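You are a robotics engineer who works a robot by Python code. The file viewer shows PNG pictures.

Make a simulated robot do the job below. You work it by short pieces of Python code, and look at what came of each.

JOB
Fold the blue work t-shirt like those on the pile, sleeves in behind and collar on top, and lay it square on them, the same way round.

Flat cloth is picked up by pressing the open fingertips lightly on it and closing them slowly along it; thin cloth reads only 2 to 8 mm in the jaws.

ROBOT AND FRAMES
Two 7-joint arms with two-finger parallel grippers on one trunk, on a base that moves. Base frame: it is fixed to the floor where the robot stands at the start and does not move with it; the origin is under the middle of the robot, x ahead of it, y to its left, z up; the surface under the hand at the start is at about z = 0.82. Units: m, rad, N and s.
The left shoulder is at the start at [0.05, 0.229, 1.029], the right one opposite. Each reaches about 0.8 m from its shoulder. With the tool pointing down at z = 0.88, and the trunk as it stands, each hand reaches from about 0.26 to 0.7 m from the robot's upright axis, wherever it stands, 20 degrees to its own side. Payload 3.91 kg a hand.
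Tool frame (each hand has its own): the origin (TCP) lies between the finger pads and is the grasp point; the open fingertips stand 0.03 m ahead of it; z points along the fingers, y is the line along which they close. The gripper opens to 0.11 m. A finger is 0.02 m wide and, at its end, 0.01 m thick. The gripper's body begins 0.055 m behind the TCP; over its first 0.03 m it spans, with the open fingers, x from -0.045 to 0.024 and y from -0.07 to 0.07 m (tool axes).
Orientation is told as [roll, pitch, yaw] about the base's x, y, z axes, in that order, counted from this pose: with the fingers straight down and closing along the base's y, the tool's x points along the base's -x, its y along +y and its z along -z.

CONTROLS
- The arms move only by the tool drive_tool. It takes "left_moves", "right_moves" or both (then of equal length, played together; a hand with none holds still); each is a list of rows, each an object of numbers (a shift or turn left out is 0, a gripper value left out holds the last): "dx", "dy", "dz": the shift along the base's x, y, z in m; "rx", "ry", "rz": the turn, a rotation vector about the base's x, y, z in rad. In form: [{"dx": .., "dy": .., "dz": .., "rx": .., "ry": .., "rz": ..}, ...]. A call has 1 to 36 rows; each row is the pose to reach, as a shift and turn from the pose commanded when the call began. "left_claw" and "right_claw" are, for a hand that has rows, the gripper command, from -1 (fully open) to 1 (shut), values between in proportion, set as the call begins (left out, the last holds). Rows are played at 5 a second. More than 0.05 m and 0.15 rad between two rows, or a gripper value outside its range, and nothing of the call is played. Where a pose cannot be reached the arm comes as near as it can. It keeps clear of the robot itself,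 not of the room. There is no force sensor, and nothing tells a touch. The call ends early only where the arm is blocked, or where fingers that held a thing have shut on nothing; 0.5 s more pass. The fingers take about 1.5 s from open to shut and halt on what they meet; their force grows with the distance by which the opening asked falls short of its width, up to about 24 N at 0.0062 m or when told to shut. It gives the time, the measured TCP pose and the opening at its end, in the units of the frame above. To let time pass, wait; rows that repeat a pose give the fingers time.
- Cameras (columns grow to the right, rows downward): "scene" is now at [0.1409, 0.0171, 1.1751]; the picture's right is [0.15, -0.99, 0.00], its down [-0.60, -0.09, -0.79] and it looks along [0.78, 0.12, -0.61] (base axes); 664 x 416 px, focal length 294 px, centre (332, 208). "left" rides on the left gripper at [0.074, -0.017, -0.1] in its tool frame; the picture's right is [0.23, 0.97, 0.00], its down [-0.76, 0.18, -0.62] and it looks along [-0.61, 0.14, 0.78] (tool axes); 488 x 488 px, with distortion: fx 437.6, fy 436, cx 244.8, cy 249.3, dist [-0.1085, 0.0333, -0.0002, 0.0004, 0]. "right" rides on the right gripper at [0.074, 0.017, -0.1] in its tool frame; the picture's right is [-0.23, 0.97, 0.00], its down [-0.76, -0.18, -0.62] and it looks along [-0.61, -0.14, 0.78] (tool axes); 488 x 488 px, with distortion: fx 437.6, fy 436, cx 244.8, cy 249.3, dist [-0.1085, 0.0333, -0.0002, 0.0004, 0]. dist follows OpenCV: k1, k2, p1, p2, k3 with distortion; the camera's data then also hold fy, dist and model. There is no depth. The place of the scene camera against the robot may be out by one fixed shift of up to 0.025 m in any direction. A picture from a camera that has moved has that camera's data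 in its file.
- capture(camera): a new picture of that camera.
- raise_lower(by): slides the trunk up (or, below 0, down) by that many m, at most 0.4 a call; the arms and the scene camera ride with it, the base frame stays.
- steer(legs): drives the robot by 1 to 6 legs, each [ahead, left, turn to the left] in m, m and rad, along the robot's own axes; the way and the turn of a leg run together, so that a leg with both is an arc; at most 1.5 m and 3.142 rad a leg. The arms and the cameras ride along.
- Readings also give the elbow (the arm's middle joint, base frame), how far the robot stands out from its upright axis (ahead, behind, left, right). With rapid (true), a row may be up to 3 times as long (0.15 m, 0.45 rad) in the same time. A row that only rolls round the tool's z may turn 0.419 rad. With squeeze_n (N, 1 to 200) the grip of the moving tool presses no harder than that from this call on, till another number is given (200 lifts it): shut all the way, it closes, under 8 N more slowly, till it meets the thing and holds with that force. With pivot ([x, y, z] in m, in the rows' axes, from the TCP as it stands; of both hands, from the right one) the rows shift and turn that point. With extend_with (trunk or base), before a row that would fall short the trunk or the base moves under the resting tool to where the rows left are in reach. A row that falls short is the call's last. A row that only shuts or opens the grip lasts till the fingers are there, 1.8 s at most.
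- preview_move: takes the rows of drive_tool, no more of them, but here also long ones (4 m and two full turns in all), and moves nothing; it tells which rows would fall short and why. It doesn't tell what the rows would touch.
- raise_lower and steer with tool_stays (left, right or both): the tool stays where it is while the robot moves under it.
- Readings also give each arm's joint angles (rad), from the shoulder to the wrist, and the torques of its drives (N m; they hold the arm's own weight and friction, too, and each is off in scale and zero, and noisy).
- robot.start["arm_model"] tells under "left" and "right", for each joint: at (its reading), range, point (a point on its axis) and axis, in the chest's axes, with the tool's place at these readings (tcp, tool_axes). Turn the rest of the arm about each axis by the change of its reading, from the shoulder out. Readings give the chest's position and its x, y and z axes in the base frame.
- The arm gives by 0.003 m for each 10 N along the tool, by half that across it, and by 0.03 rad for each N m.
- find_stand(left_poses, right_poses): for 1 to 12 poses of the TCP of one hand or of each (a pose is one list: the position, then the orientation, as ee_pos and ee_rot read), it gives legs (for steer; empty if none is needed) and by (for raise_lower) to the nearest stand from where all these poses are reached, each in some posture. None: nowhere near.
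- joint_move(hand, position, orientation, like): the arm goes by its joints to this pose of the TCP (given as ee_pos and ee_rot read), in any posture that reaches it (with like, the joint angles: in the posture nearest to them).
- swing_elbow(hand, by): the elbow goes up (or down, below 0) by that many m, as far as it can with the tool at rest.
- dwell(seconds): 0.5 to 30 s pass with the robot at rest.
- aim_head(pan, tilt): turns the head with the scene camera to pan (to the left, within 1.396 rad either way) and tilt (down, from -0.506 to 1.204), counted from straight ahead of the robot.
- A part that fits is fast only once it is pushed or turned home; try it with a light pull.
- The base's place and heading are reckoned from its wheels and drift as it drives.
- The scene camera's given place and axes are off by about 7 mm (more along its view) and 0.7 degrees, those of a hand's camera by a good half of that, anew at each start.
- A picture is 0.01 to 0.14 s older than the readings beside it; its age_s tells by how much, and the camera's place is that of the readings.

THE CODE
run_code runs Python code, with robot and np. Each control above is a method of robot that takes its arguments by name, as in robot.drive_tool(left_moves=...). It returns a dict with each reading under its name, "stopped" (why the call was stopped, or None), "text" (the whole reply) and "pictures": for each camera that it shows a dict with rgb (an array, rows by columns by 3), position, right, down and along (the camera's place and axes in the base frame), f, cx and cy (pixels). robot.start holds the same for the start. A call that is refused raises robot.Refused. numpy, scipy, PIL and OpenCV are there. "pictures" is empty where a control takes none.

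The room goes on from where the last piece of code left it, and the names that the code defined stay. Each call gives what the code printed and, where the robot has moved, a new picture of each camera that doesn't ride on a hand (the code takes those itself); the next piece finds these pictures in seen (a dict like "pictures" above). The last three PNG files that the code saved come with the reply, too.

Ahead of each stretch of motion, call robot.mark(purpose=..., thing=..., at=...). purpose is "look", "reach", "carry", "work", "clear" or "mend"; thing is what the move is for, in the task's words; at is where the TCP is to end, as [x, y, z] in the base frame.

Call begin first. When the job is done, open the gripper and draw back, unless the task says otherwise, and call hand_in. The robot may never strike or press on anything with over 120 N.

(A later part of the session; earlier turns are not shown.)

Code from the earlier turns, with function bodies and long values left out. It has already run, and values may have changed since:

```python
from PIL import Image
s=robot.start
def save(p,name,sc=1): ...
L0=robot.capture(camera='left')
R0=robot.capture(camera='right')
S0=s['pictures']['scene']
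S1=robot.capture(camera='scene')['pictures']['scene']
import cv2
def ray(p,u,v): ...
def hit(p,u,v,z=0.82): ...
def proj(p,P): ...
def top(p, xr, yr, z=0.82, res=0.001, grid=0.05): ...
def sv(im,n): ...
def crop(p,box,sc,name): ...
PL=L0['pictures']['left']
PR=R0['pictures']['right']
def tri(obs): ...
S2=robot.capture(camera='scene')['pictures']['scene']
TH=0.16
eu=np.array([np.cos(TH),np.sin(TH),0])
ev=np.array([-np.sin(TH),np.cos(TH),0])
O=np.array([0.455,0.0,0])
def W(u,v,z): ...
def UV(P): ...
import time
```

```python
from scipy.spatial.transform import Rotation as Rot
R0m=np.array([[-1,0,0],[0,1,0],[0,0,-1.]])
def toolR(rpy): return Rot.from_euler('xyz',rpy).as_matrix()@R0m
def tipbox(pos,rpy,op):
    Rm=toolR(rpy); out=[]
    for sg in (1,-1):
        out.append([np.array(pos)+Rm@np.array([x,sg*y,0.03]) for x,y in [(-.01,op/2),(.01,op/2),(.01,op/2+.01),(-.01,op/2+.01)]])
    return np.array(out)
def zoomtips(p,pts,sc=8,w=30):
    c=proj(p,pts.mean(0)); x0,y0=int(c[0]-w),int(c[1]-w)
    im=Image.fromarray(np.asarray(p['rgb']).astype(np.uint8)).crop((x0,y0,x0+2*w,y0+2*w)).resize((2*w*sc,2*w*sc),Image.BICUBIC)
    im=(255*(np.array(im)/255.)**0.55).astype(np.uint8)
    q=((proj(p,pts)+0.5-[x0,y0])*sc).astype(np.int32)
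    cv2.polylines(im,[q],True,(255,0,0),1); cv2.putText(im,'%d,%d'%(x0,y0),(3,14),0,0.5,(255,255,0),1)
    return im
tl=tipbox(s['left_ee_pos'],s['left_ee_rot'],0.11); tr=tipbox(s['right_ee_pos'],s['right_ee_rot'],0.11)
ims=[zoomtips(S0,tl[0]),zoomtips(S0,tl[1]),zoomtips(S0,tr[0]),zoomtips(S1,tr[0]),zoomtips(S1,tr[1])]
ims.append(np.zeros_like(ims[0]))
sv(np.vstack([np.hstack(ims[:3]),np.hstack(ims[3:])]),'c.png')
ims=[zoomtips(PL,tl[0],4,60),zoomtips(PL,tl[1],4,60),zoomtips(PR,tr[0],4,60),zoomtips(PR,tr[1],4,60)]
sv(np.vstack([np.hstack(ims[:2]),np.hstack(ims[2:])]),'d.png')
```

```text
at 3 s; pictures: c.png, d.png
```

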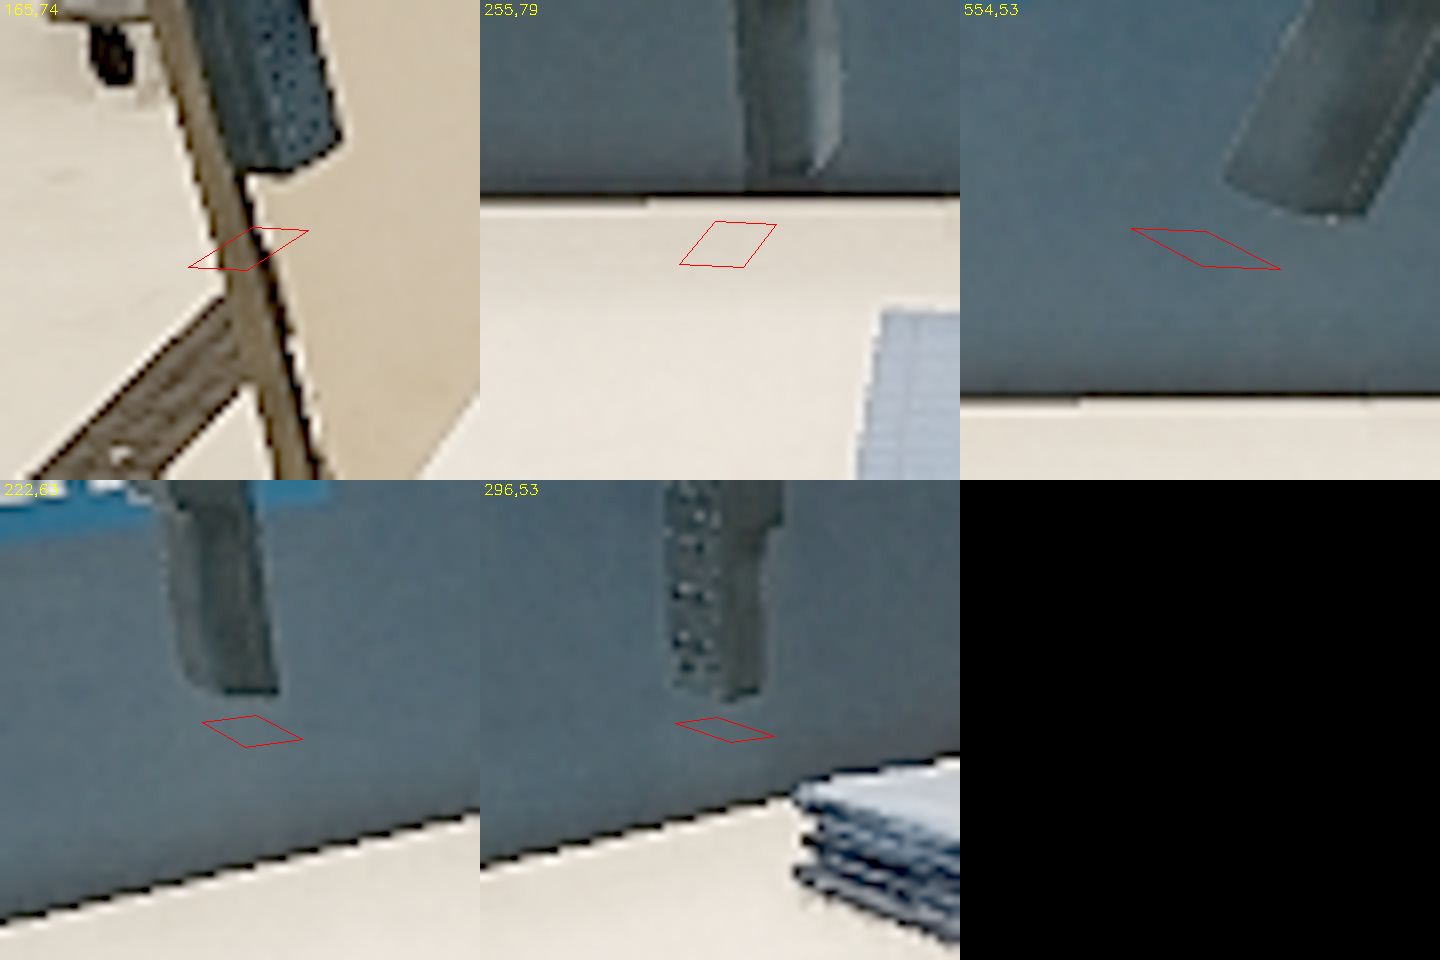

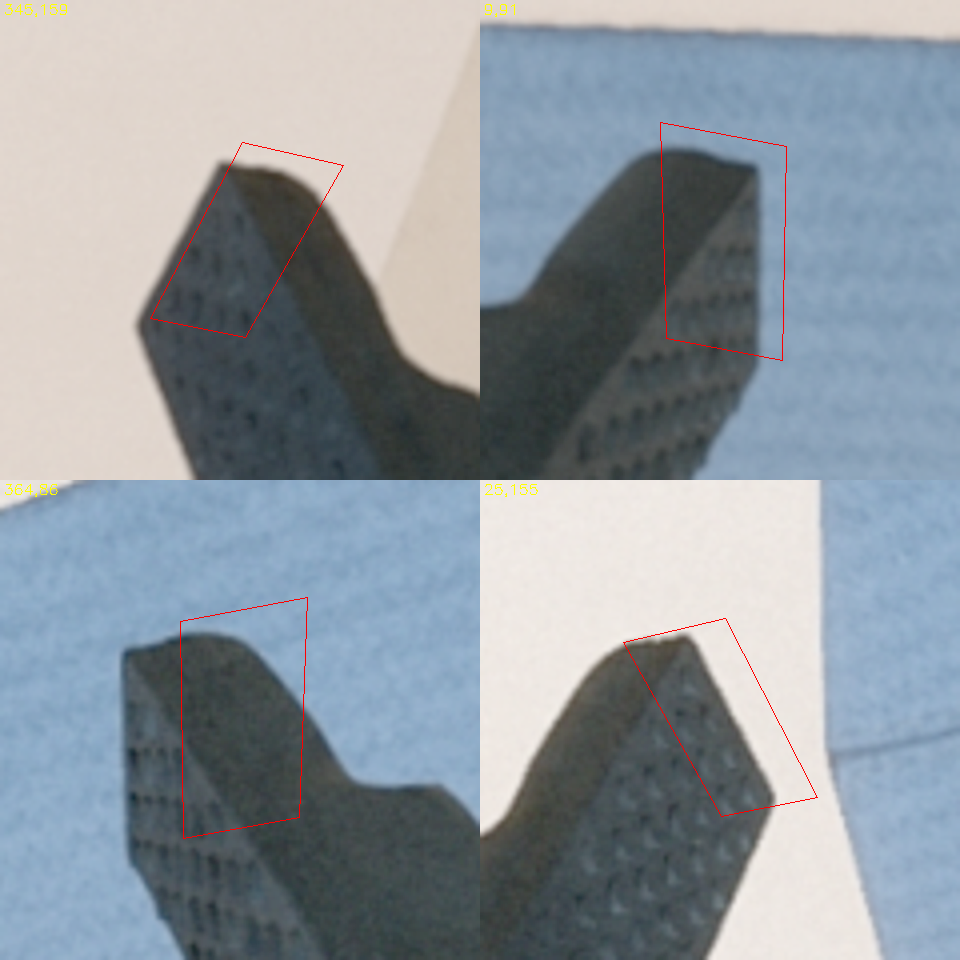

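```python
from scipy.optimize import least_squares
def corr(p,par,kind,heading=0.0):
    q=dict(p); M=np.stack([p['right'],p['down'],p['along']],1)
    pos=np.array(p['position'])+M@par[0:3]
    if kind=='scene': pos=pos+Rot.from_euler('z',heading).apply(par[6:9])
    M2=M@Rot.from_rotvec(par[3:6]).as_matrix()
    q['position']=pos;q['right'],q['down'],q['along']=M2[:,0],M2[:,1],M2[:,2]
    return q
tipobs=[(S0,'l',tl[0].mean(0),(4.6,-11.5)),(S0,'l',tl[1].mean(0),(8.4,-9.4)),(S0,'r',tr[0].mean(0),(11,-6.2)),(S1,'r',tr[0].mean(0),(-2.6,-5.7)),(S1,'r',tr[1].mean(0),(-0.8,-5))]
tipobs=[(p,h,P,proj(p,P)+d) for p,h,P,d in tipobs]
hobs=[]
for p,h,t,ds in [(PL,'l',tl[0],[(-21,20),(-12,7)]),(PL,'l',tl[1],[(-29,21),(-26,12)]),(PR,'r',tr[0],[(-58,31),(-55,20)]),(PR,'r',tr[1],[(-36,17),(-43,1)])]:
    P=t[:2].mean(0); hobs.append((p,h,P,proj(p,P)+np.mean(ds,0)/4))
o=-0.25
pts={'hemN':[('s',S0,290+o,213.3+o),('l',PL,311/1.5+o,157/1.5+o)],
'armpit':[('s',S0,511+o,213+o),('r',PR,446/1.5+o,176/1.5+o),('s',S1,267+o,209.5+o)],
'sl':[('s',S0,512.5+o,228.5+o),('r',PR,453/1.5+o,93/1.5+o),('s',S1,270+o,222+o)],
'tip':[('s',S0,628+o,264.5+o),('r',PR,178/1.5+o,46/1.5+o),('s',S1,349.5+o,214+o)],
'sh':[('s',S0,614+o,201+o),('r',PR,168/1.5+o,335/1.5+o),('s',S1,332+o,170+o)],
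'neck':[('s',S0,594.5+o,166.5+o),('r',PR,194/1.5+o,472/1.5+o),('s',S1,315+o,149+o)],
'neckF':[('s',S0,554.5+o,139.5+o),('s',S1,284+o,135.5+o)],
'armF':[('s',S0,432+o,117+o),('s',S1,176.5+o,144+o)],
'slF':[('s',S0,424.5+o,111.5+o),('s',S1,165+o,140+o)]}
names=list(pts)
def unpack(x): return x[0:9],x[9:15],x[15:21],x[21:24],x[24:27],x[27],x[28:].reshape(-1,3)
def res(x):
    ps,pl,pr,dl,dr,z,X=unpack(x); R=[]
    R+=list(ps[0:3]/[0.004,0.004,0.006])+list(ps[3:6]/0.008)+list(ps[6:9]/0.012)
    for q in (pl,pr): R+=list(q[0:3]/[0.0025,0.0025,0.0035])+list(q[3:6]/0.005)
    R+=list(dl/0.002)+list(dr/0.002)
    D={'l':dl,'r':dr}; Pp={'l':pl,'r':pr}
    for p,h,P,uv in tipobs: R+=list((proj(corr(p,ps,'scene'),P+D[h])-uv)/0.8)
    for p,h,P,uv in hobs: R+=list((proj(corr(p,Pp[h],'h'),P)-uv)/1.5)
    for n,P in zip(names,X):
        for k,p,u,v in pts[n]:
            if k=='s': R+=list((proj(corr(p,ps,'scene'),P)-[u,v])/0.6)
            else: R+=list((proj(corr(p,Pp[k],'h'),P-D[k])-[u,v])/1.0)
        R.append((P[2]-z)/0.002)
    return np.array(R)
x0=np.concatenate([np.zeros(27),[0.82],np.ravel([hit(pts[n][0][1],*pts[n][0][2:]) for n in names])])
sol=least_squares(res,x0,x_scale=0.01); ps,pl,pr,dl,dr,zc,X=unpack(sol.x)
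sd=np.sqrt(np.diag(np.linalg.inv(sol.jac.T@sol.jac)))
print(sol.cost,ps,pl,pr,dl,dr,zc,sd[27],sep='\n')
for n,P in zip(names,X): print(n,P,UV(P))
CAL={'scene':ps,'left':pl,'right':pr}
C0=corr(S0,ps,'scene');C1=corr(S1,ps,'scene')
for n,(p,u,v) in dict(tFL=(C0,123,266),tF2=(C0,660,260),tFR=(C1,507.5,118),tBL=(C0,238,104.5),tB2=(C0,640,103),hemF=(C0,305,118),tipF=(C0,454,103.5)).items():
    P=hit(p,u,v,zc-0.004);print(n,P,UV(P))
for n,(u,v) in dict(lf=(335,102.8),ln=(384.4,121.3),c1=(405,121.7),c2=(429.4,114.4)).items(): P=hit(C1,u-.5,v-.5,zc-.004);print(n,P,UV(P))
for z in (0.86,0.87,0.88):
    print(z,[hit(C1,u-.5,v-.5,z)[:2] for u,v in [(335,92.2),(380.6,83.9),(434.4,97.2),(432.2,103.9),(408.3,111.7),(388.9,108.9)]])
```

```text
23.181761581630795
[-0.0001 -0.0025  0.0112  0.0063  0.0006 -0.0018 -0.0095  0.0071 -0.0083]
[ 0.0022 -0.0015  0.0009 -0.0007 -0.0028 -0.0007]
[ 0.004  -0.0008 -0.0023  0.0024  0.0007 -0.0079]
[ 0.0009 -0.0025  0.0025]
[-0.0006  0.0023 -0.0023]
0.8250230008705768
0.0024994152859930878
hemN [0.5531 0.1689 0.825 ] [0.1237 0.1511]
armpit [ 0.6188 -0.2381  0.8247] [ 0.1237 -0.2611]
sl [ 0.5706 -0.2254  0.8261] [ 0.0782 -0.2409]
tip [ 0.5094 -0.3704  0.8256] [-0.0053 -0.3744]
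sh [ 0.6925 -0.4529  0.8243] [ 0.1624 -0.485 ]
neck [ 0.8341 -0.4891  0.8252] [ 0.2963 -0.5433]
neckF [ 0.9866 -0.4639  0.8253] [ 0.4509 -0.5426]
armF [ 1.113  -0.1537  0.8241] [ 0.6251 -0.2565]
slF [ 1.1636 -0.1319  0.8249] [ 0.6786 -0.2431]
tFL [0.3929 0.3856 0.821 ] [0.0001 0.3906]
tF2 [ 0.5328 -0.4326  0.821 ] [ 0.0079 -0.4395]
tFR [ 0.6829 -1.276   0.821 ] [ 0.0217 -1.296 ]
tBL [1.1409 0.5198 0.821 ] [0.76   0.4039]
tB2 [ 1.3884 -0.9215  0.821 ] [ 0.7747 -1.0585]
hemF [1.0474 0.2528 0.821 ] [0.6251 0.1552]
tipF [ 1.2749 -0.2477  0.821 ] [ 0.77   -0.3752]
lf [ 1.2523 -0.851   0.821 ] [ 0.6515 -0.9671]
ln [ 0.9269 -0.8528  0.821 ] [ 0.33  -0.917]
c1 [ 0.8797 -0.9139  0.821 ] [ 0.2737 -0.9699]
c2 [ 0.8912 -1.0648  0.821 ] [ 0.261  -1.1207]
0.86 [array([ 1.278 , -0.8686]), array([ 1.2988, -1.165 ]), array([ 0.9627, -1.1704]), array([ 0.895 , -1.0753]), array([ 0.8716, -0.9151]), array([ 0.939 , -0.8816])]
0.87 [array([ 1.2407, -0.8426]), array([ 1.2608, -1.1293]), array([ 0.9356, -1.1346]), array([ 0.8701, -1.0425]), array([ 0.8474, -0.8875]), array([ 0.9126, -0.8551])]
0.88 [array([ 1.2033, -0.8165]), array([ 1.2228, -1.0937]), array([ 0.9084, -1.0988]), array([ 0.8451, -1.0098]), array([ 0.8232, -0.86  ]), array([ 0.8862, -0.8287])]
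at 3 s; pictures: none, as the robot has not moved
```

```python
ST={}
def upd(r):
    for k,v in r.items():
        if k not in('pictures','text'): ST[k]=v
    return r
upd(s)
def base(): return np.array(ST['robot x, y, heading'])
def leg_to(P,h):
    x,y,t=base(); dt=h-t; d=Rot.from_euler('z',-t).apply([P[0]-x,P[1]-y,0])[:2]
    if abs(dt)>1e-4:
        A=np.array([[np.sin(dt),-(1-np.cos(dt))],[1-np.cos(dt),np.sin(dt)]])/dt
        d=np.linalg.solve(A,d)
    return [float(d[0]),float(d[1]),float(dt)]
def brief(r):
    upd(r)
    print('stopped',r.get('stopped'),'t',r.get('clock'),'base',base(),UV(base()))
    for h in('left','right'):
        P=np.array(r[h+'_ee_pos']);print(h,'uvz',UV(P),P[2],'rot',r[h+'_ee_rot'],'op',r[h+'_opening'],'tq',r[h+'_joint torques'])
def cap(c):
    p=robot.capture(camera=c)['pictures'][c]
    return corr(p,CAL[c],'scene' if c=='scene' else 'h',base()[2])
def topuv(p,ur,vr,z=0.825,res=0.001,grid=0.05):
    us=np.arange(ur[1],ur[0],-res); vs=np.arange(vr[1],vr[0],-res)
    U,V=np.meshgrid(us,vs,indexing='ij')
    P=O+U[...,None]*eu+V[...,None]*ev+np.array([0,0,z])
    uv=proj(p,P).astype(np.float32)
    im=np.ascontiguousarray(cv2.remap(np.asarray(p['rgb']).astype(np.uint8),uv[...,0],uv[...,1],cv2.INTER_CUBIC))
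    if grid:
        ov=im.copy()
        gx=np.arange(np.ceil(ur[0]/grid)*grid,ur[1],grid); gy=np.arange(np.ceil(vr[0]/grid)*grid,vr[1],grid)
        for x in gx: r=int(round((ur[1]-x)/res)); cv2.line(ov,(0,r),(im.shape[1],r),(255,255,0),1)
        for y in gy: c=int(round((vr[1]-y)/res)); cv2.line(ov,(c,0),(c,im.shape[0]),(255,255,0),1)
        im=cv2.addWeighted(ov,0.25,im,0.75,0)
        for x in gx: r=int(round((ur[1]-x)/res)); cv2.putText(im,'%.2f'%x,(2,r-2),0,0.4,(255,0,0),1)
        for y in gy: c=int(round((vr[1]-y)/res)); cv2.putText(im,'%.2f'%y,(c-16,12),0,0.4,(255,0,0),1)
    return im
robot.mark(purpose='reach',thing='blue work t-shirt',at=list(W(0.17,0.065,1.08)))
upd(robot.aim_head(pan=0.0,tilt=0.72))
lg=leg_to(W(-0.32,-0.125,0),TH);print(lg)
brief(robot.steer(legs=[lg]))
A0=cap('scene'); sv(topuv(A0,(-0.1,0.85),(-0.75,0.45)),'t0.png')
AL=cap('left');AR=cap('right')
sv(np.hstack([topuv(AL,(-0.1,0.5),(-0.2,0.4)),topuv(AR,(-0.1,0.5),(-0.7,-0.1))]),'t1.png')
```

```text
[0.1427910286051222, -0.18359517242236684, 0.157]
stopped None t 6.3 base [ 0.1596 -0.1714  0.159 ] [-0.3189 -0.1221]
left uvz [0.1724 0.064 ] 1.0795 rot [0.0, 0.004, 0.164] op 0.11 tq [13.61, -0.62, 4.83, -5.02, 0.08, 0.24, 0.14]
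right uvz [ 0.2109 -0.4003] 1.1123 rot [0.007, -0.004, 0.155] op 0.11 tq [14.19, -3.0, 3.92, -2.62, -0.05, 0.13, -0.08]
at 6 s; pictures: scene, t0.png, t1.png
```

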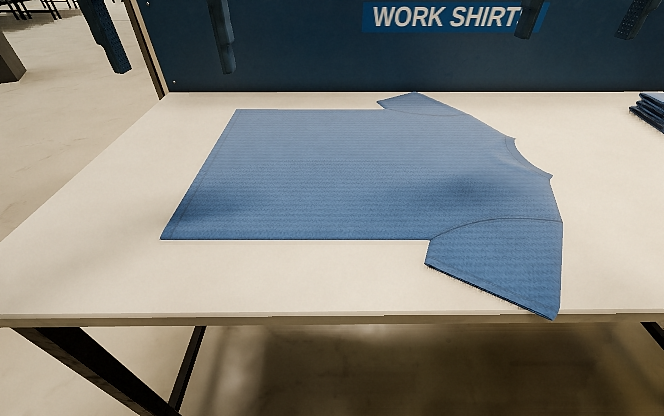

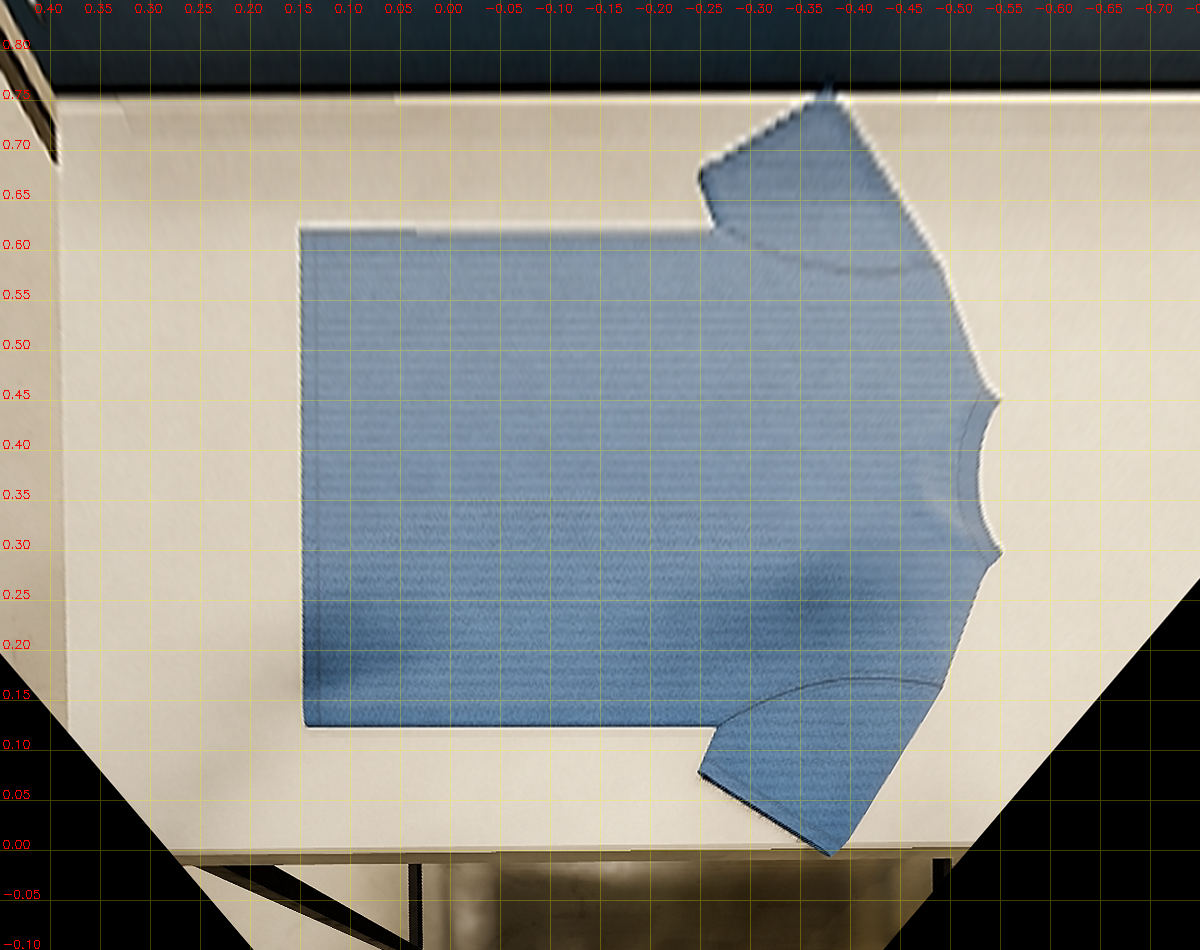

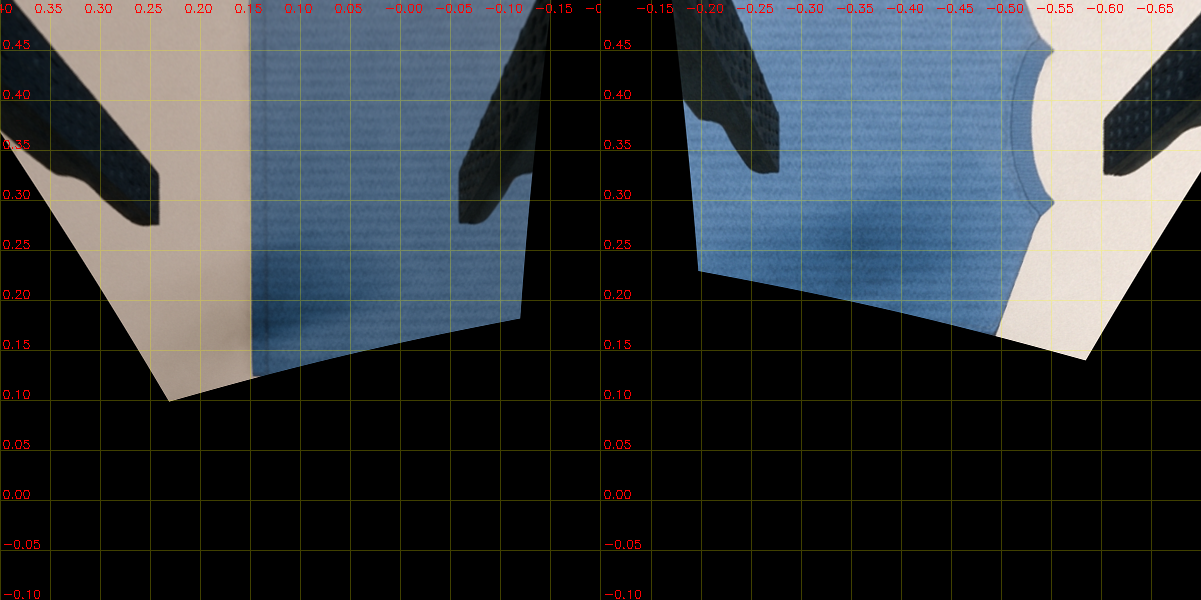

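```python
CMD={}
def sync():
    for h in('left','right'): CMD[h]=(np.array(ST[h+'_ee_pos'],float),Rot.from_euler('xyz',ST[h+'_ee_rot']))
sync()
def ori(yaw=0,tu=0,tv=0):
    # yaw about z (deg, from the table's axes); tu>0: fingers lean to +u; tv>0: fingers lean to +v
    return Rot.from_euler('z',TH)*Rot.from_rotvec(np.radians([tv,-tu,0]))*Rot.from_euler('z',np.radians(yaw))
def tipP(u,v,z,R): # TCP for the fingertip centre at u,v,z
    return W(u,v,z)+R.apply([0,0,0.03])
def ease(n): 
    t=np.arange(1,n+1)/n; return 0.5*(t*t*(3-2*t))+0.5*t
def line(a,b,n,e=True):
    out=[]; rv=(b[1]*a[1].inv()).as_rotvec()
    for t in (ease(n) if e else np.arange(1,n+1)/n): out.append((a[0]+(b[0]-a[0])*t,Rot.from_rotvec(rv*t)*a[1]))
    return out
def bez(a,c,b,n,rt=1.0):
    out=[]; rv=(b[1]*a[1].inv()).as_rotvec()
    for t in ease(n): out.append(((1-t)**2*a[0]+2*t*(1-t)*np.array(c)+t*t*b[0],Rot.from_rotvec(rv*min(1,t/rt))*a[1]))
    return out
def rows(h,path):
    p0,r0=CMD[h]; out=[]
    for p,r in path:
        d=p-p0; rv=(r*r0.inv()).as_rotvec()
        out.append(dict(zip(('dx','dy','dz','rx','ry','rz'),map(float,np.r_[d,rv]))))
    return out
def claw(w): return float(np.clip(1-2*w/0.11,-1,1))
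def prev(L=None,R=None):
    kw={}
    if L: kw['left_moves']=rows('left',L)
    if R: kw['right_moves']=rows('right',R)
    print(robot.preview_move(**kw)['text'])
def go(L=None,R=None,lw=None,rw=None,quiet=False,**kw):
    if L: kw['left_moves']=rows('left',L)
    if R: kw['right_moves']=rows('right',R)
    if lw is not None: kw['left_claw']=claw(lw)
    if rw is not None: kw['right_claw']=claw(rw)
    r=robot.drive_tool(**kw); upd(r)
    if L: CMD['left']=L[-1]
    if R: CMD['right']=R[-1]
    if not quiet: brief(r)
    for h in('left','right'):
        e=np.array(r[h+'_ee_pos'])-CMD[h][0]
        if not quiet or np.linalg.norm(e)>0.004: print(' ',h,'meas-cmd',e)
    if r['stopped']: print('STOP',r['text'][:600])
    return r
oL=ori(0);oR=ori(-90)
aL=(tipP(0.137,0.106,0.845,oL),oL); aR=(tipP(0.055,-0.372,0.845,oR),oR)
pl_=bez(CMD['left'],aL[0]+[0,0,0.12],aL,14,0.9); pr_=bez(CMD['right'],aR[0]+[0,0,0.12],aR,14,0.95)
def fold_path(u0,v0,v1,fl,r,sg,tilt,yaw,n,z0=0.845,z1=0.84,hs=0.8):
    out=[]
    for t in ease(n):
        a=np.pi*t; R=ori(yaw,tu=-sg*tilt*t)
        out.append((tipP(fl-sg*r*np.cos(a),v0+(v1-v0)*t,z0+(z1-z0)*t+hs*r*np.sin(a),R),R))
    return out
dL=(tipP(-0.063,0.106,0.845,oL),oL); dR=(tipP(-0.12,-0.372,0.845,oR),oR)
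prev(pl_+line(aL,dL,5)+fold_path(0,.106,.106,0.035,0.098,1,60,0,14),pr_+line(aR,dR,5)+fold_path(0,-.372,-.372,0.035,0.155,1,25,-90,14))
```

```text
left hand would fall short: row 19, 20, 31, 32, 33 (row 19: joint 4 at its end (1 is at the shoulder); short by 0.016 m and 0.0 rad; no clear posture reaches the last pose from here; it does with the base 0.1 m ahead and 0.0 to the left; it does with the tool turned by [0.035, -0.262, 0.0] rad about the base axes; with extend_with the robot looks for a place from which the rows are in reach)
right hand would fall short: row 17, 18, 19, 20, 21, 22 (row 17: joint 4 at its end (1 is at the shoulder); short by 0.005 m and 0.0 rad; another posture of the arm reaches the last pose; with extend_with the robot looks for a place from which the rows are in reach)
at 6 s; pictures: scene
```

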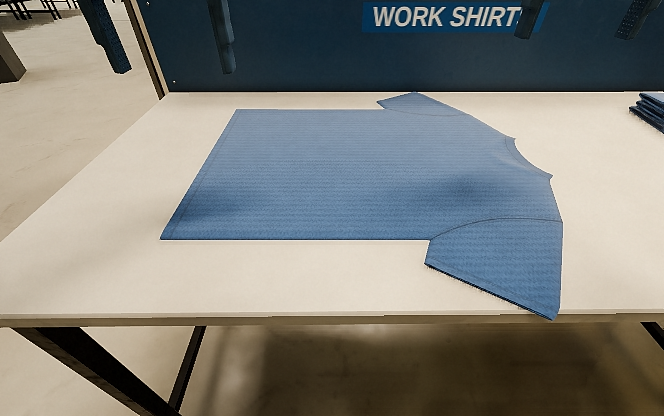

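```python
def shift(path,d): return [(p+np.array(d),r) for p,r in path]
def short(h,path):
    t=robot.preview_move(**{h+'_moves':rows(h,path)})['text']; return t[:150]
for dz in (0.1,0.15,0.2):
  for du in (0,0.05):
    d=-du*eu-np.array([0,0,dz])
    for tilt in (30,45,60):
        P=shift([aL]+line(aL,dL,4)+fold_path(0,.106,.106,0.035,0.098,1,tilt,0,12),d)
        print(dz,du,'L',tilt,short('left',P))
    for tilt in (0,20):
        P=shift([aR]+line(aR,dR,4)+fold_path(0,-.372,-.372,0.035,0.155,1,tilt,-90,12),d)
        print(dz,du,'R',tilt,short('right',P))
```

```text
0.1 0 L 30 left hand would fall short: row 5, 6 (row 5: joint 4 at its end (1 is at the shoulder); short by 0.01 m and 0.0 rad; another posture of the arm reache
0.1 0 L 45 left hand would fall short: row 5 (row 5: joint 4 at its end (1 is at the shoulder); short by 0.01 m and 0.0 rad; another posture of the arm reaches t
0.1 0 L 60 left hand would fall short: row 5, 16, 17 (row 5: joint 4 at its end (1 is at the shoulder); short by 0.01 m and 0.0 rad; no clear posture reaches the
0.1 0 R 0 right hand would fall short: row 4, 5, 6, 7, 8, 9 (row 4: joint 4 at its end (1 is at the shoulder); short by 0.029 m and 0.0 rad; another posture of 
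0.1 0 R 20 right hand would fall short: row 4, 5, 6, 7, 8 (row 4: joint 4 at its end (1 is at the shoulder); short by 0.029 m and 0.0 rad; another posture of the
0.1 0.05 L 30 left hand would fall short: row 4, 5, 6, 7, 8 (row 4: joint 4 at its end (1 is at the shoulder); short by 0.019 m and 0.0 rad; another posture of the 
0.1 0.05 L 45 left hand would fall short: row 4, 5, 6, 7, 8 (row 4: joint 4 at its end (1 is at the shoulder); short by 0.019 m and 0.0 rad; another posture of the 
0.1 0.05 L 60 left hand would fall short: row 4, 5, 6, 7 (row 4: joint 4 at its end (1 is at the shoulder); short by 0.019 m and 0.0 rad; another posture of the arm
0.1 0.05 R 0 right hand would fall short: row 3, 4, 5, 6, 7, 8, 9, 10 (row 3: joint 4 at its end (1 is at the shoulder); short by 0.027 m and 0.0 rad; another post
0.1 0.05 R 20 right hand would fall short: row 3, 4, 5, 6, 7, 8, 9 (row 3: joint 4 at its end (1 is at the shoulder); short by 0.027 m and 0.0 rad; another posture 
0.15 0 L 30 every row is in reach
0.15 0 L 45 every row is in reach
0.15 0 L 60 left hand would fall short: row 16, 17 (row 16: joint 3, 6, 7 at its end (1 is at the shoulder); short by 0.015 m and 0.052 rad; no clear posture reac
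0.15 0 R 0 right hand would fall short: row 4, 5, 6, 7, 8, 9 (row 4: joint 4 at its end (1 is at the shoulder); short by 0.008 m and 0.0 rad; another posture of 
0.15 0 R 20 right hand would fall short: row 4, 5, 6, 7, 8 (row 4: joint 4 at its end (1 is at the shoulder); short by 0.008 m and 0.0 rad; another posture of the
0.15 0.05 L 30 left hand would fall short: row 5, 6, 7, 8 (row 5: joint 4 at its end (1 is at the shoulder); short by 0.038 m and 0.0 rad; another posture of the arm
0.15 0.05 L 45 left hand would fall short: row 5, 6, 7, 8 (row 5: joint 4 at its end (1 is at the shoulder); short by 0.038 m and 0.0 rad; another posture of the arm
0.15 0.05 L 60 left hand would fall short: row 5, 6, 7 (row 5: joint 4 at its end (1 is at the shoulder); short by 0.038 m and 0.0 rad; another posture of the arm re
0.15 0.05 R 0 right hand would fall short: row 3, 4, 5, 6, 7, 8, 9, 10 (row 3: joint 4 at its end (1 is at the shoulder); short by 0.006 m and 0.0 rad; another post
0.15 0.05 R 20 right hand would fall short: row 3, 4, 5, 6, 7, 8, 9 (row 3: joint 4 at its end (1 is at the shoulder); short by 0.006 m and 0.0 rad; another posture 
0.2 0 L 30 every row is in reach
0.2 0 L 45 every row is in reach
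0.2 0 L 60 left hand would fall short: row 15, 16, 17 (row 15: joint 6, 7 at its end (1 is at the shoulder); short by 0.005 m and 0.017 rad; no clear posture rea
0.2 0 R 0 right hand would fall short: row 5, 6, 7, 8, 9 (row 5: joint 4 at its end (1 is at the shoulder); short by 0.004 m and 0.0 rad; another posture of the
0.2 0 R 20 right hand would fall short: row 5, 6, 7, 8 (row 5: joint 4 at its end (1 is at the shoulder); short by 0.004 m and 0.0 rad; another posture of the ar
0.2 0.05 L 30 left hand would fall short: row 6 (row 6: joint 4 at its end (1 is at the shoulder); short by 0.007 m and 0.017 rad; another posture of the arm reache
0.2 0.05 L 45 every row is in reach
0.2 0.05 L 60 left hand would fall short: row 17 (row 17: joint 6, 7 at its end (1 is at the shoulder); short by 0.003 m and 0.017 rad; the last pose is in reach wi
0.2 0.05 R 0 right hand would fall short: row 4, 5, 6, 7, 8, 9, 10 (row 4: joint 4 at its end (1 is at the shoulder); short by 0.018 m and 0.0 rad; another posture
0.2 0.05 R 20 right hand would fall short: row 4, 5, 6, 7, 8, 9, 10 (row 4: joint 4 at its end (1 is at the shoulder); short by 0.018 m and 0.0 rad; another posture
at 6 s; pictures: scene
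```

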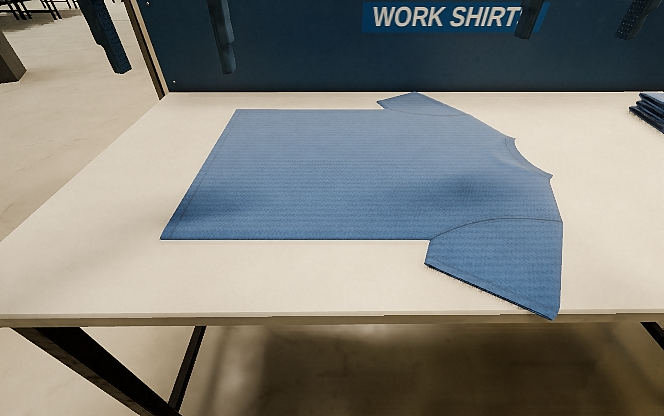

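```python
AM=s['arm_model']
def fk(h,q):
    m=AM[h]; Rm=np.eye(3); t=np.zeros(3); pts=[]
    for i in range(7):
        a=np.array(m['axis'][i]);a=a/np.linalg.norm(a); p=np.array(m['point'][i])
        pts.append(Rm@p+t)
        Ri=Rot.from_rotvec(a*(q[i]-m['at'][i])).as_matrix()
        t=t+Rm@(p-Ri@p); Rm=Rm@Ri
    return Rm@np.array(m['tcp'])+t, Rm@np.array(m['tool_axes']).T, pts
q=np.array(AM['left']['at'])
for j4 in (0.035,0.2,0.3,0.5,1,2,2.513):
    q[3]=j4; P=fk('left',q)[2]; print(j4,np.linalg.norm(P[5]-P[1]))
d=-np.array([0,0,0.2])
oR2=ori(-90,tu=-10); dR=(tipP(-0.12,-0.372,0.845,oR2),oR2)
def fold_path(v0,v1,fl,r,sg,t0,t1,yaw,n,z0=0.845,z1=0.84,hs=0.8):
    out=[]
    for t in ease(n):
        a=np.pi*t; R=ori(yaw,tu=t0+(t1-t0)*t)
        out.append((tipP(fl-sg*r*np.cos(a),v0+(v1-v0)*t,z0+(z1-z0)*t+hs*r*np.sin(a),R),R))
    return out
print(short('right',shift([aR]+line(aR,dR,4)+fold_path(-.372,-.372,0.035,0.155,1,-10,-25,-90,12),d)))
for t1 in (-50,-55): print(short('left',shift([aL]+line(aL,dL,4)+fold_path(.106,.106,0.035,0.098,1,0,t1,0,12),d)))
```

```text
0.035 0.6106398445224335
0.2 0.6109814002001566
0.3 0.6091651830691777
0.5 0.6009745409248743
1 0.5545612673916465
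2 0.3633743934511071
2.513 0.22684753513964717
every row is in reach
left hand would fall short: row 17 (row 17: joint 6, 7 at its end (1 is at the shoulder); short by 0.013 m and 0.035 rad; the last pose is in reach wi
left hand would fall short: row 16, 17 (row 16: joint 6, 7 at its end (1 is at the shoulder); short by 0.011 m and 0.035 rad; no clear posture reaches
at 6 s; pictures: scene
```

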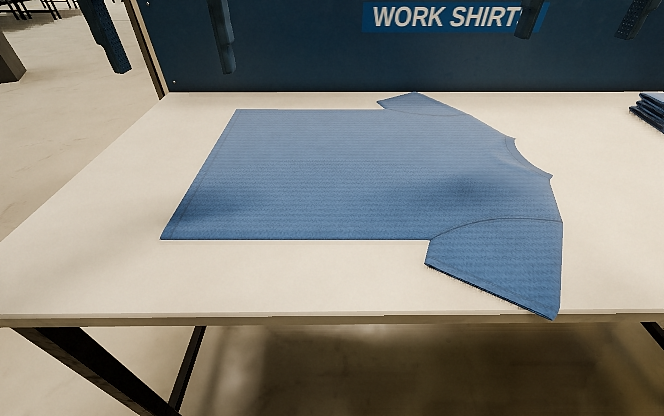

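```python
robot.mark(purpose='reach',thing='near hem corner and near sleeve of the blue t-shirt',at=list(aL[0]))
brief(robot.raise_lower(by=0.2,tool_stays='both')); sync()
B0=cap('scene')
pl_=bez(CMD['left'],aL[0]+[0,0,0.12],aL,14,0.9); pr_=bez(CMD['right'],aR[0]+[0,0,0.12],aR,16,1.0)
pl_=bez(CMD['left'],aL[0]+[0,0,0.12],aL,16,0.9)
prev(pl_,pr_)
go(pl_,pr_,lw=0.06,rw=0.06)
BL=cap('left');BR=cap('right')
sv(np.hstack([BL['rgb'],BR['rgb']]).astype(np.uint8),'h.png')
sv(np.hstack([topuv(BL,(0.0,0.3),(-0.05,0.25),res=0.0005,grid=0.02),topuv(BR,(-0.08,0.22),(-0.5,-0.2),res=0.0005,grid=0.02)]),'t1.png')
crop(B0,(560,0,664,120),8,'c.png')
```

```text
stopped None t 9.8 base [ 0.1592 -0.1689  0.16  ] [-0.3189 -0.1196]
left uvz [0.1709 0.0651] 1.0785 rot [0.0, 0.004, 0.163] op 0.11 tq [14.46, -0.73, 6.15, -4.1, 0.16, 0.24, 0.14]
right uvz [ 0.2098 -0.3996] 1.1121 rot [0.004, -0.004, 0.154] op 0.11 tq [14.81, -3.26, 5.24, -2.27, 0.0, 0.17, -0.07]
every row is in reach
stopped None t 13.9 base [ 0.1592 -0.1689  0.16  ] [-0.3189 -0.1196]
left uvz [0.1377 0.1062] 0.8758 rot [0.0, 0.003, 0.161] op 0.0595 tq [13.9, 0.97, 5.72, -1.92, 0.04, 0.18, 0.14]
right uvz [ 0.0555 -0.372 ] 0.8759 rot [0.002, -0.003, -1.41] op 0.0599 tq [10.36, -0.85, 4.86, 0.97, 0.02, 0.02, -0.11]
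  left meas-cmd [0.0006 0.0003 0.0008]
  right meas-cmd [0.0005 0.0001 0.0009]
at 14 s; pictures: scene, h.png, t1.png, c.png
```

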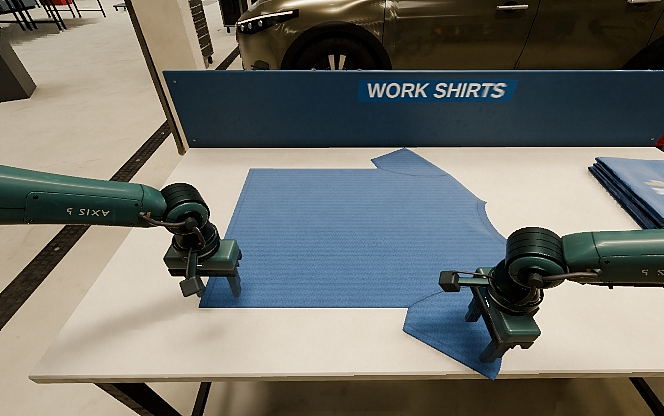

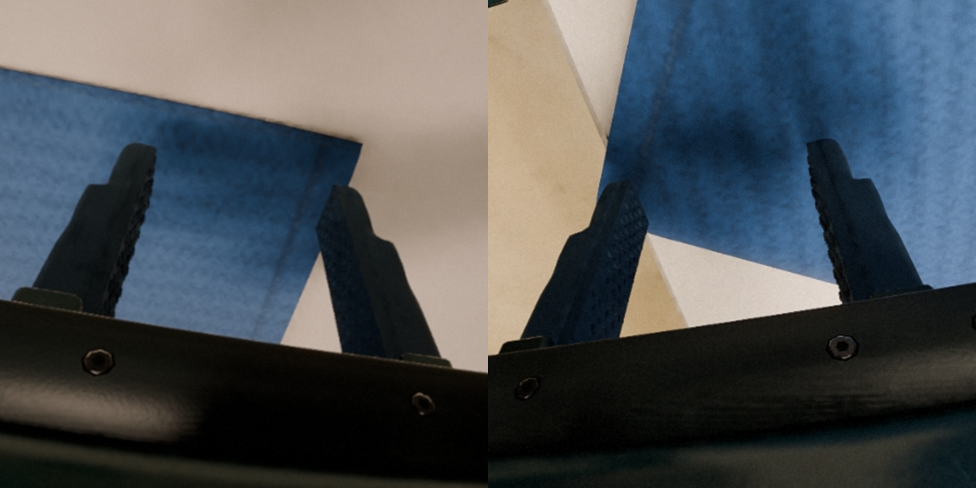

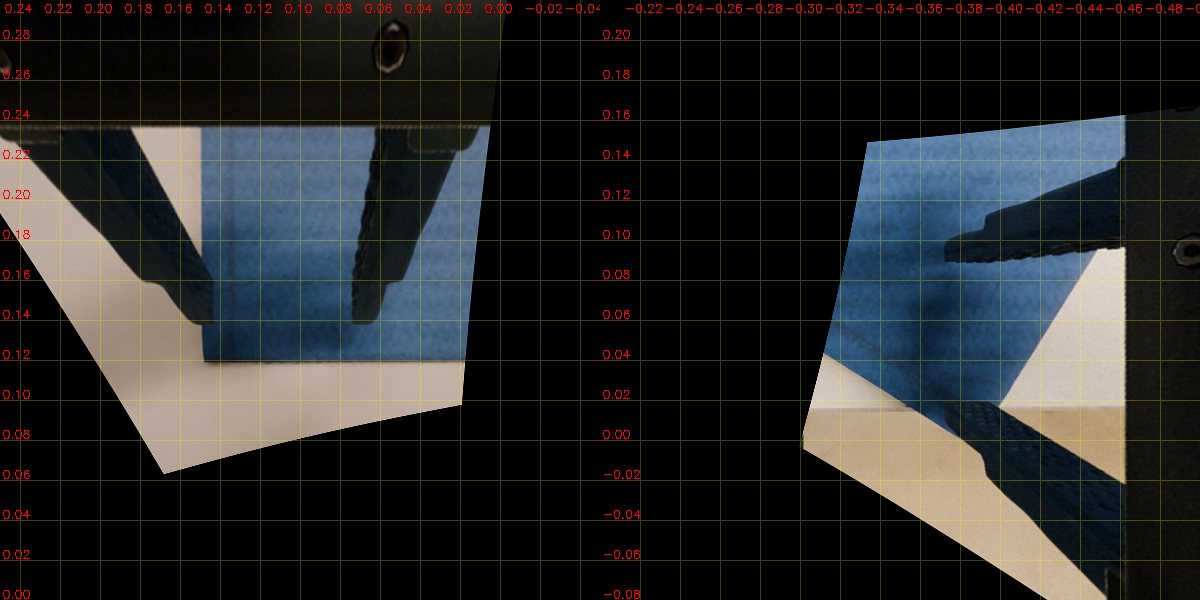

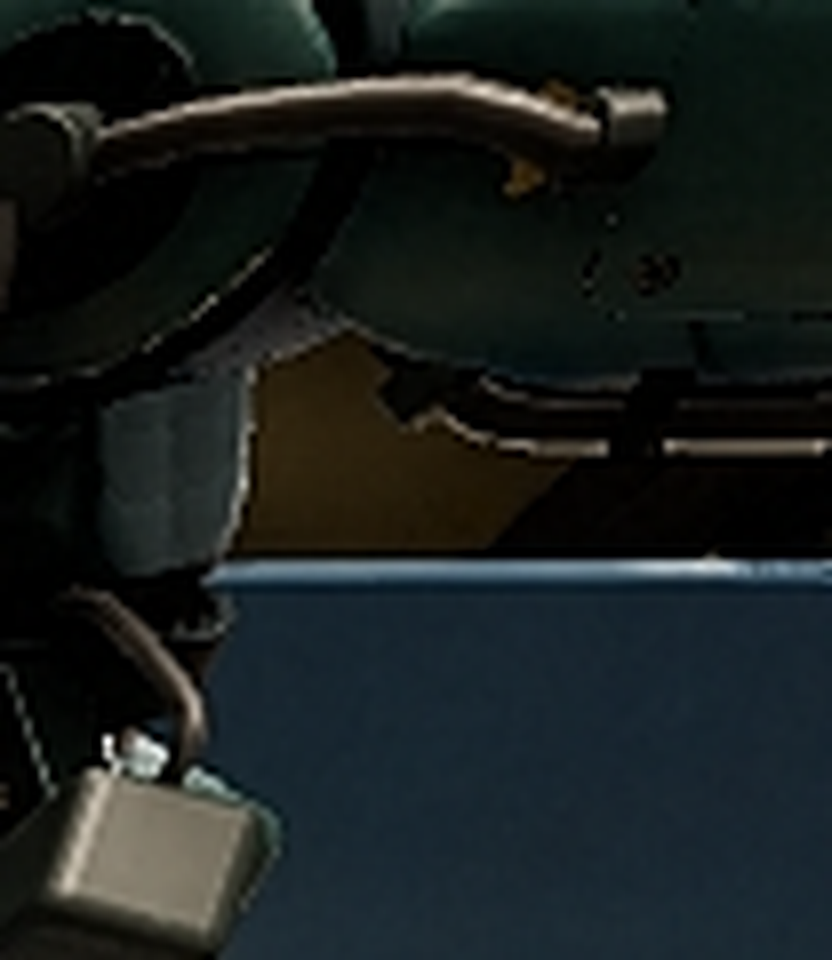

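```python
def Jp(h,q):
    p0=fk(h,q)[0]; J=np.zeros((3,7))
    for i in range(7):
        q2=np.array(q,float); q2[i]+=1e-5; J[:,i]=(fk(h,q2)[0]-p0)/1e-5
    return J
def force(h,r,r0):
    J=Jp(h,r[h+'_joint angles']); dt=np.array(r[h+'_joint torques'])-np.array(r0[h+'_joint torques'])
    return -np.linalg.lstsq(J.T,dt,rcond=None)[0]
def tipz(h,r=None):
    r=r or ST; return (np.array(r[h+'_ee_pos'])+Rot.from_euler('xyz',r[h+'_ee_rot']).apply([0,0,-0.03]))[2]
ref=dict(ST)
gL=lambda z:(tipP(0.136,0.106,z,oL),oL); gR=lambda z:(tipP(0.062,-0.372,z,oR),oR)
r=go(line(CMD['left'],gL(0.823),4),line(CMD['right'],gR(0.823),4))
for h in('left','right'): print(h,force(h,r,ref),tipz(h))
BL=cap('left');BR=cap('right')
sv(cv2.resize(np.hstack([BL['rgb'],BR['rgb']]).astype(np.uint8),None,fx=1.5,fy=1.5,interpolation=cv2.INTER_CUBIC),'h.png')
sv(np.hstack([topuv(BL,(0.0,0.3),(-0.05,0.25),res=0.0005,grid=0.02),topuv(BR,(-0.08,0.22),(-0.5,-0.2),res=0.0005,grid=0.02)]),'t1.png')
```

```text
stopped None t 15.1 base [ 0.1592 -0.1689  0.16  ] [-0.3189 -0.1196]
left uvz [0.1363 0.1056] 0.8541 rot [0.002, 0.003, 0.161] op 0.0595 tq [13.8, 0.83, 5.62, -1.91, 0.01, 0.08, 0.19]
right uvz [ 0.0626 -0.372 ] 0.8549 rot [0.002, -0.003, -1.408] op 0.0599 tq [10.63, 0.29, 4.23, 1.08, -0.16, -0.06, -0.02]
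  left meas-cmd [ 0.0003 -0.0003  0.0011]
  right meas-cmd [0.0006 0.0001 0.0019]
left [-0.2564  0.2566  0.6014] 0.8241001949996087
right [ 1.4491  2.3645 -2.0571] 0.8249001949996088
at 15 s; pictures: scene, h.png, t1.png
```

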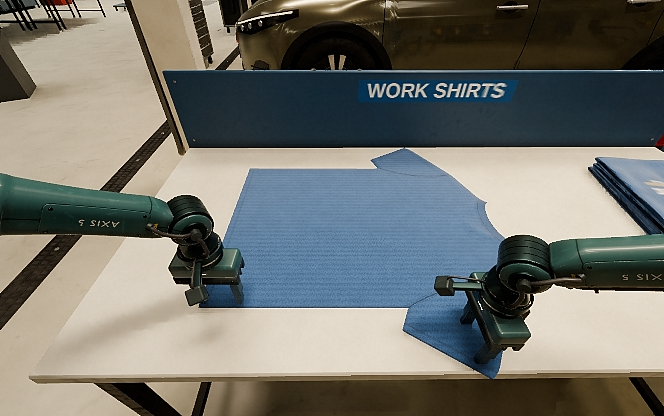

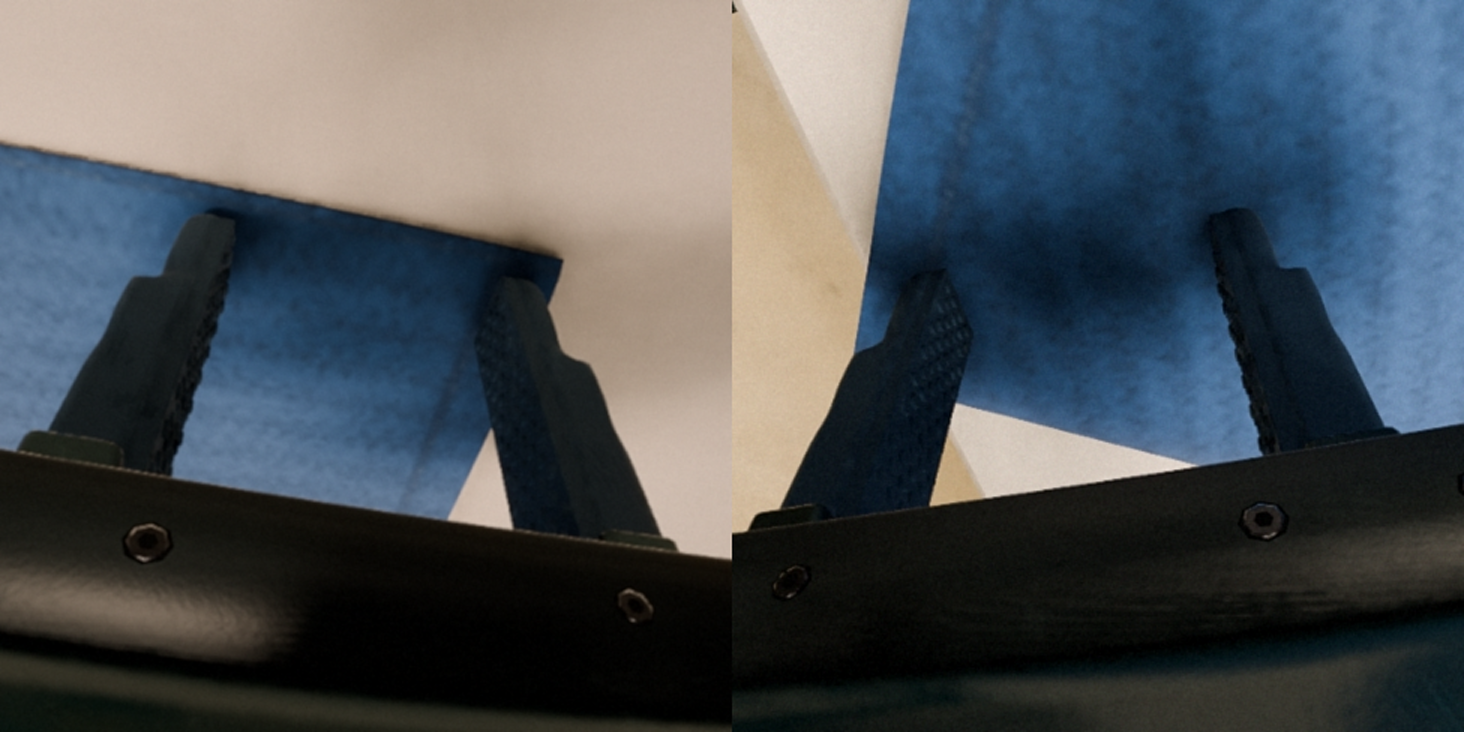

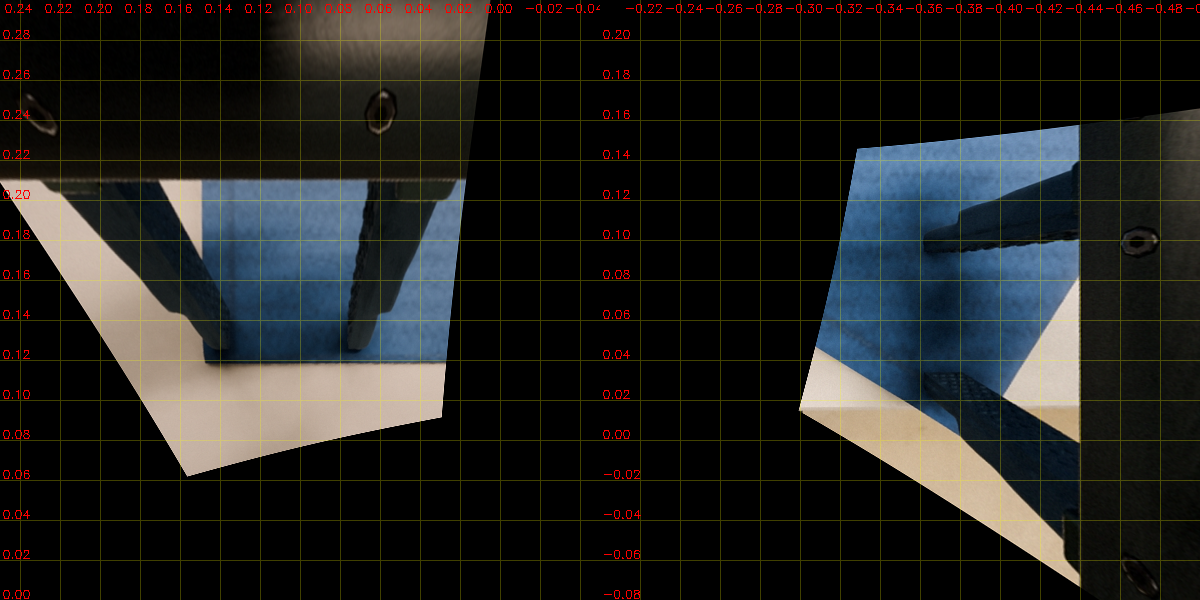

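```python
r=go([gL(0.819)]*2,[gR(0.820)]*2)
for h in('left','right'): print(h,force(h,r,ref),tipz(h))
```

```text
stopped None t 15.7 base [ 0.1592 -0.1689  0.16  ] [-0.3189 -0.1196]
left uvz [0.1364 0.1057] 0.8502 rot [0.002, 0.002, 0.161] op 0.0595 tq [13.81, 0.67, 5.3, -1.22, 0.04, 0.21, 0.19]
right uvz [ 0.0624 -0.3721] 0.8542 rot [0.004, -0.003, -1.408] op 0.0597 tq [9.07, -0.61, 3.43, 1.0, -0.16, -0.15, -0.07]
  left meas-cmd [ 0.0004 -0.0002  0.0012]
  right meas-cmd [ 0.0004 -0.      0.0042]
left [ 1.5583  0.3384 -0.705 ] 0.82020011999984
right [0.644  0.4606 3.5648] 0.8242003749984987
at 16 s; pictures: scene
```

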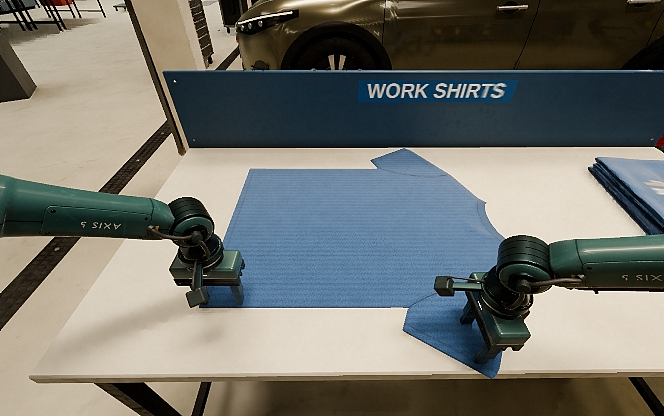

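```python
r=go([gL(0.815)]*2,None)
for h in('left','right'): print(h,force(h,r,ref),tipz(h))
```

```text
stopped None t 16.1 base [ 0.1592 -0.1689  0.16  ] [-0.3189 -0.1196]
left uvz [0.137  0.1058] 0.8493 rot [0.004, 0.002, 0.162] op 0.0595 tq [11.31, 0.27, 4.26, -1.81, -0.11, -0.13, 0.13]
right uvz [ 0.0623 -0.3721] 0.8542 rot [0.005, -0.004, -1.409] op 0.0597 tq [8.53, -0.93, 3.41, 0.51, -0.12, -0.17, -0.09]
  left meas-cmd [ 0.001  -0.      0.0043]
  right meas-cmd [ 0.0003 -0.      0.0042]
left [-1.0712  1.3918  7.5499] 0.8193002999991801
right [-0.7175 -0.2084  6.3889] 0.8242006149958987
at 16 s; pictures: scene
```

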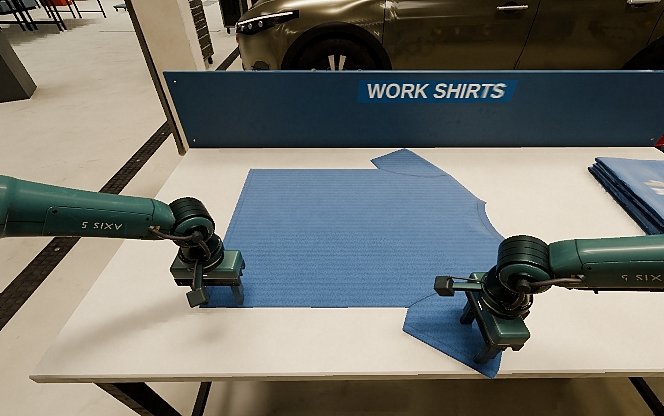

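```python
def hands(name='h.png',sc=1.4):
    a=cap('left');b=cap('right')
    sv(cv2.resize(np.hstack([a['rgb'],b['rgb']]).astype(np.uint8),None,fx=sc,fy=sc,interpolation=cv2.INTER_CUBIC),name); return a,b
robot.mark(purpose='work',thing='pinch the near hem corner and near sleeve',at=list(tipP(0.136,0.076,0.816,oL)))
go(line(CMD['left'],(tipP(0.136,0.091,0.816,oL),oL),2,False),line(CMD['right'],(tipP(0.077,-0.372,0.821,oR),oR),2,False),lw=0.03,rw=0.03)
hands('h1.png')
go(line(CMD['left'],(tipP(0.136,0.079,0.816,oL),oL),2,False)+[(tipP(0.136,0.079,0.816,oL),oL)]*2,line(CMD['right'],(tipP(0.089,-0.372,0.821,oR),oR),2,False)+[(tipP(0.089,-0.372,0.821,oR),oR)]*2,lw=0.0,rw=0.0)
hands('h2.png');
```

```text
stopped None t 17.1 base [ 0.1592 -0.1689  0.16  ] [-0.3189 -0.1196]
left uvz [0.1369 0.0913] 0.8496 rot [-0.002, -0.007, 0.166] op 0.0302 tq [11.12, 1.33, 4.44, -1.59, 0.19, -0.1, 0.11]
right uvz [ 0.0777 -0.3716] 0.8543 rot [0.005, -0.002, -1.409] op 0.03 tq [9.72, 0.27, 3.7, 0.87, -0.15, -0.03, -0.02]
  left meas-cmd [0.0008 0.0004 0.0036]
  right meas-cmd [0.0006 0.0005 0.0033]
stopped None t 19.6 base [ 0.1592 -0.1689  0.16  ] [-0.3189 -0.1196]
left uvz [0.1371 0.0784] 0.8494 rot [0.001, -0.007, 0.166] op 0.0038 tq [11.63, 0.9, 3.72, -1.06, 0.39, 0.29, 0.16]
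right uvz [ 0.0898 -0.3719] 0.8546 rot [0.005, 0.004, -1.407] op 0.0042 tq [9.99, 0.11, 3.67, 0.3, -0.23, 0.19, -0.08]
  left meas-cmd [ 0.0012 -0.0005  0.0034]
  right meas-cmd [0.0008 0.0003 0.0036]
at 20 s; pictures: scene, h1.png, h2.png
```

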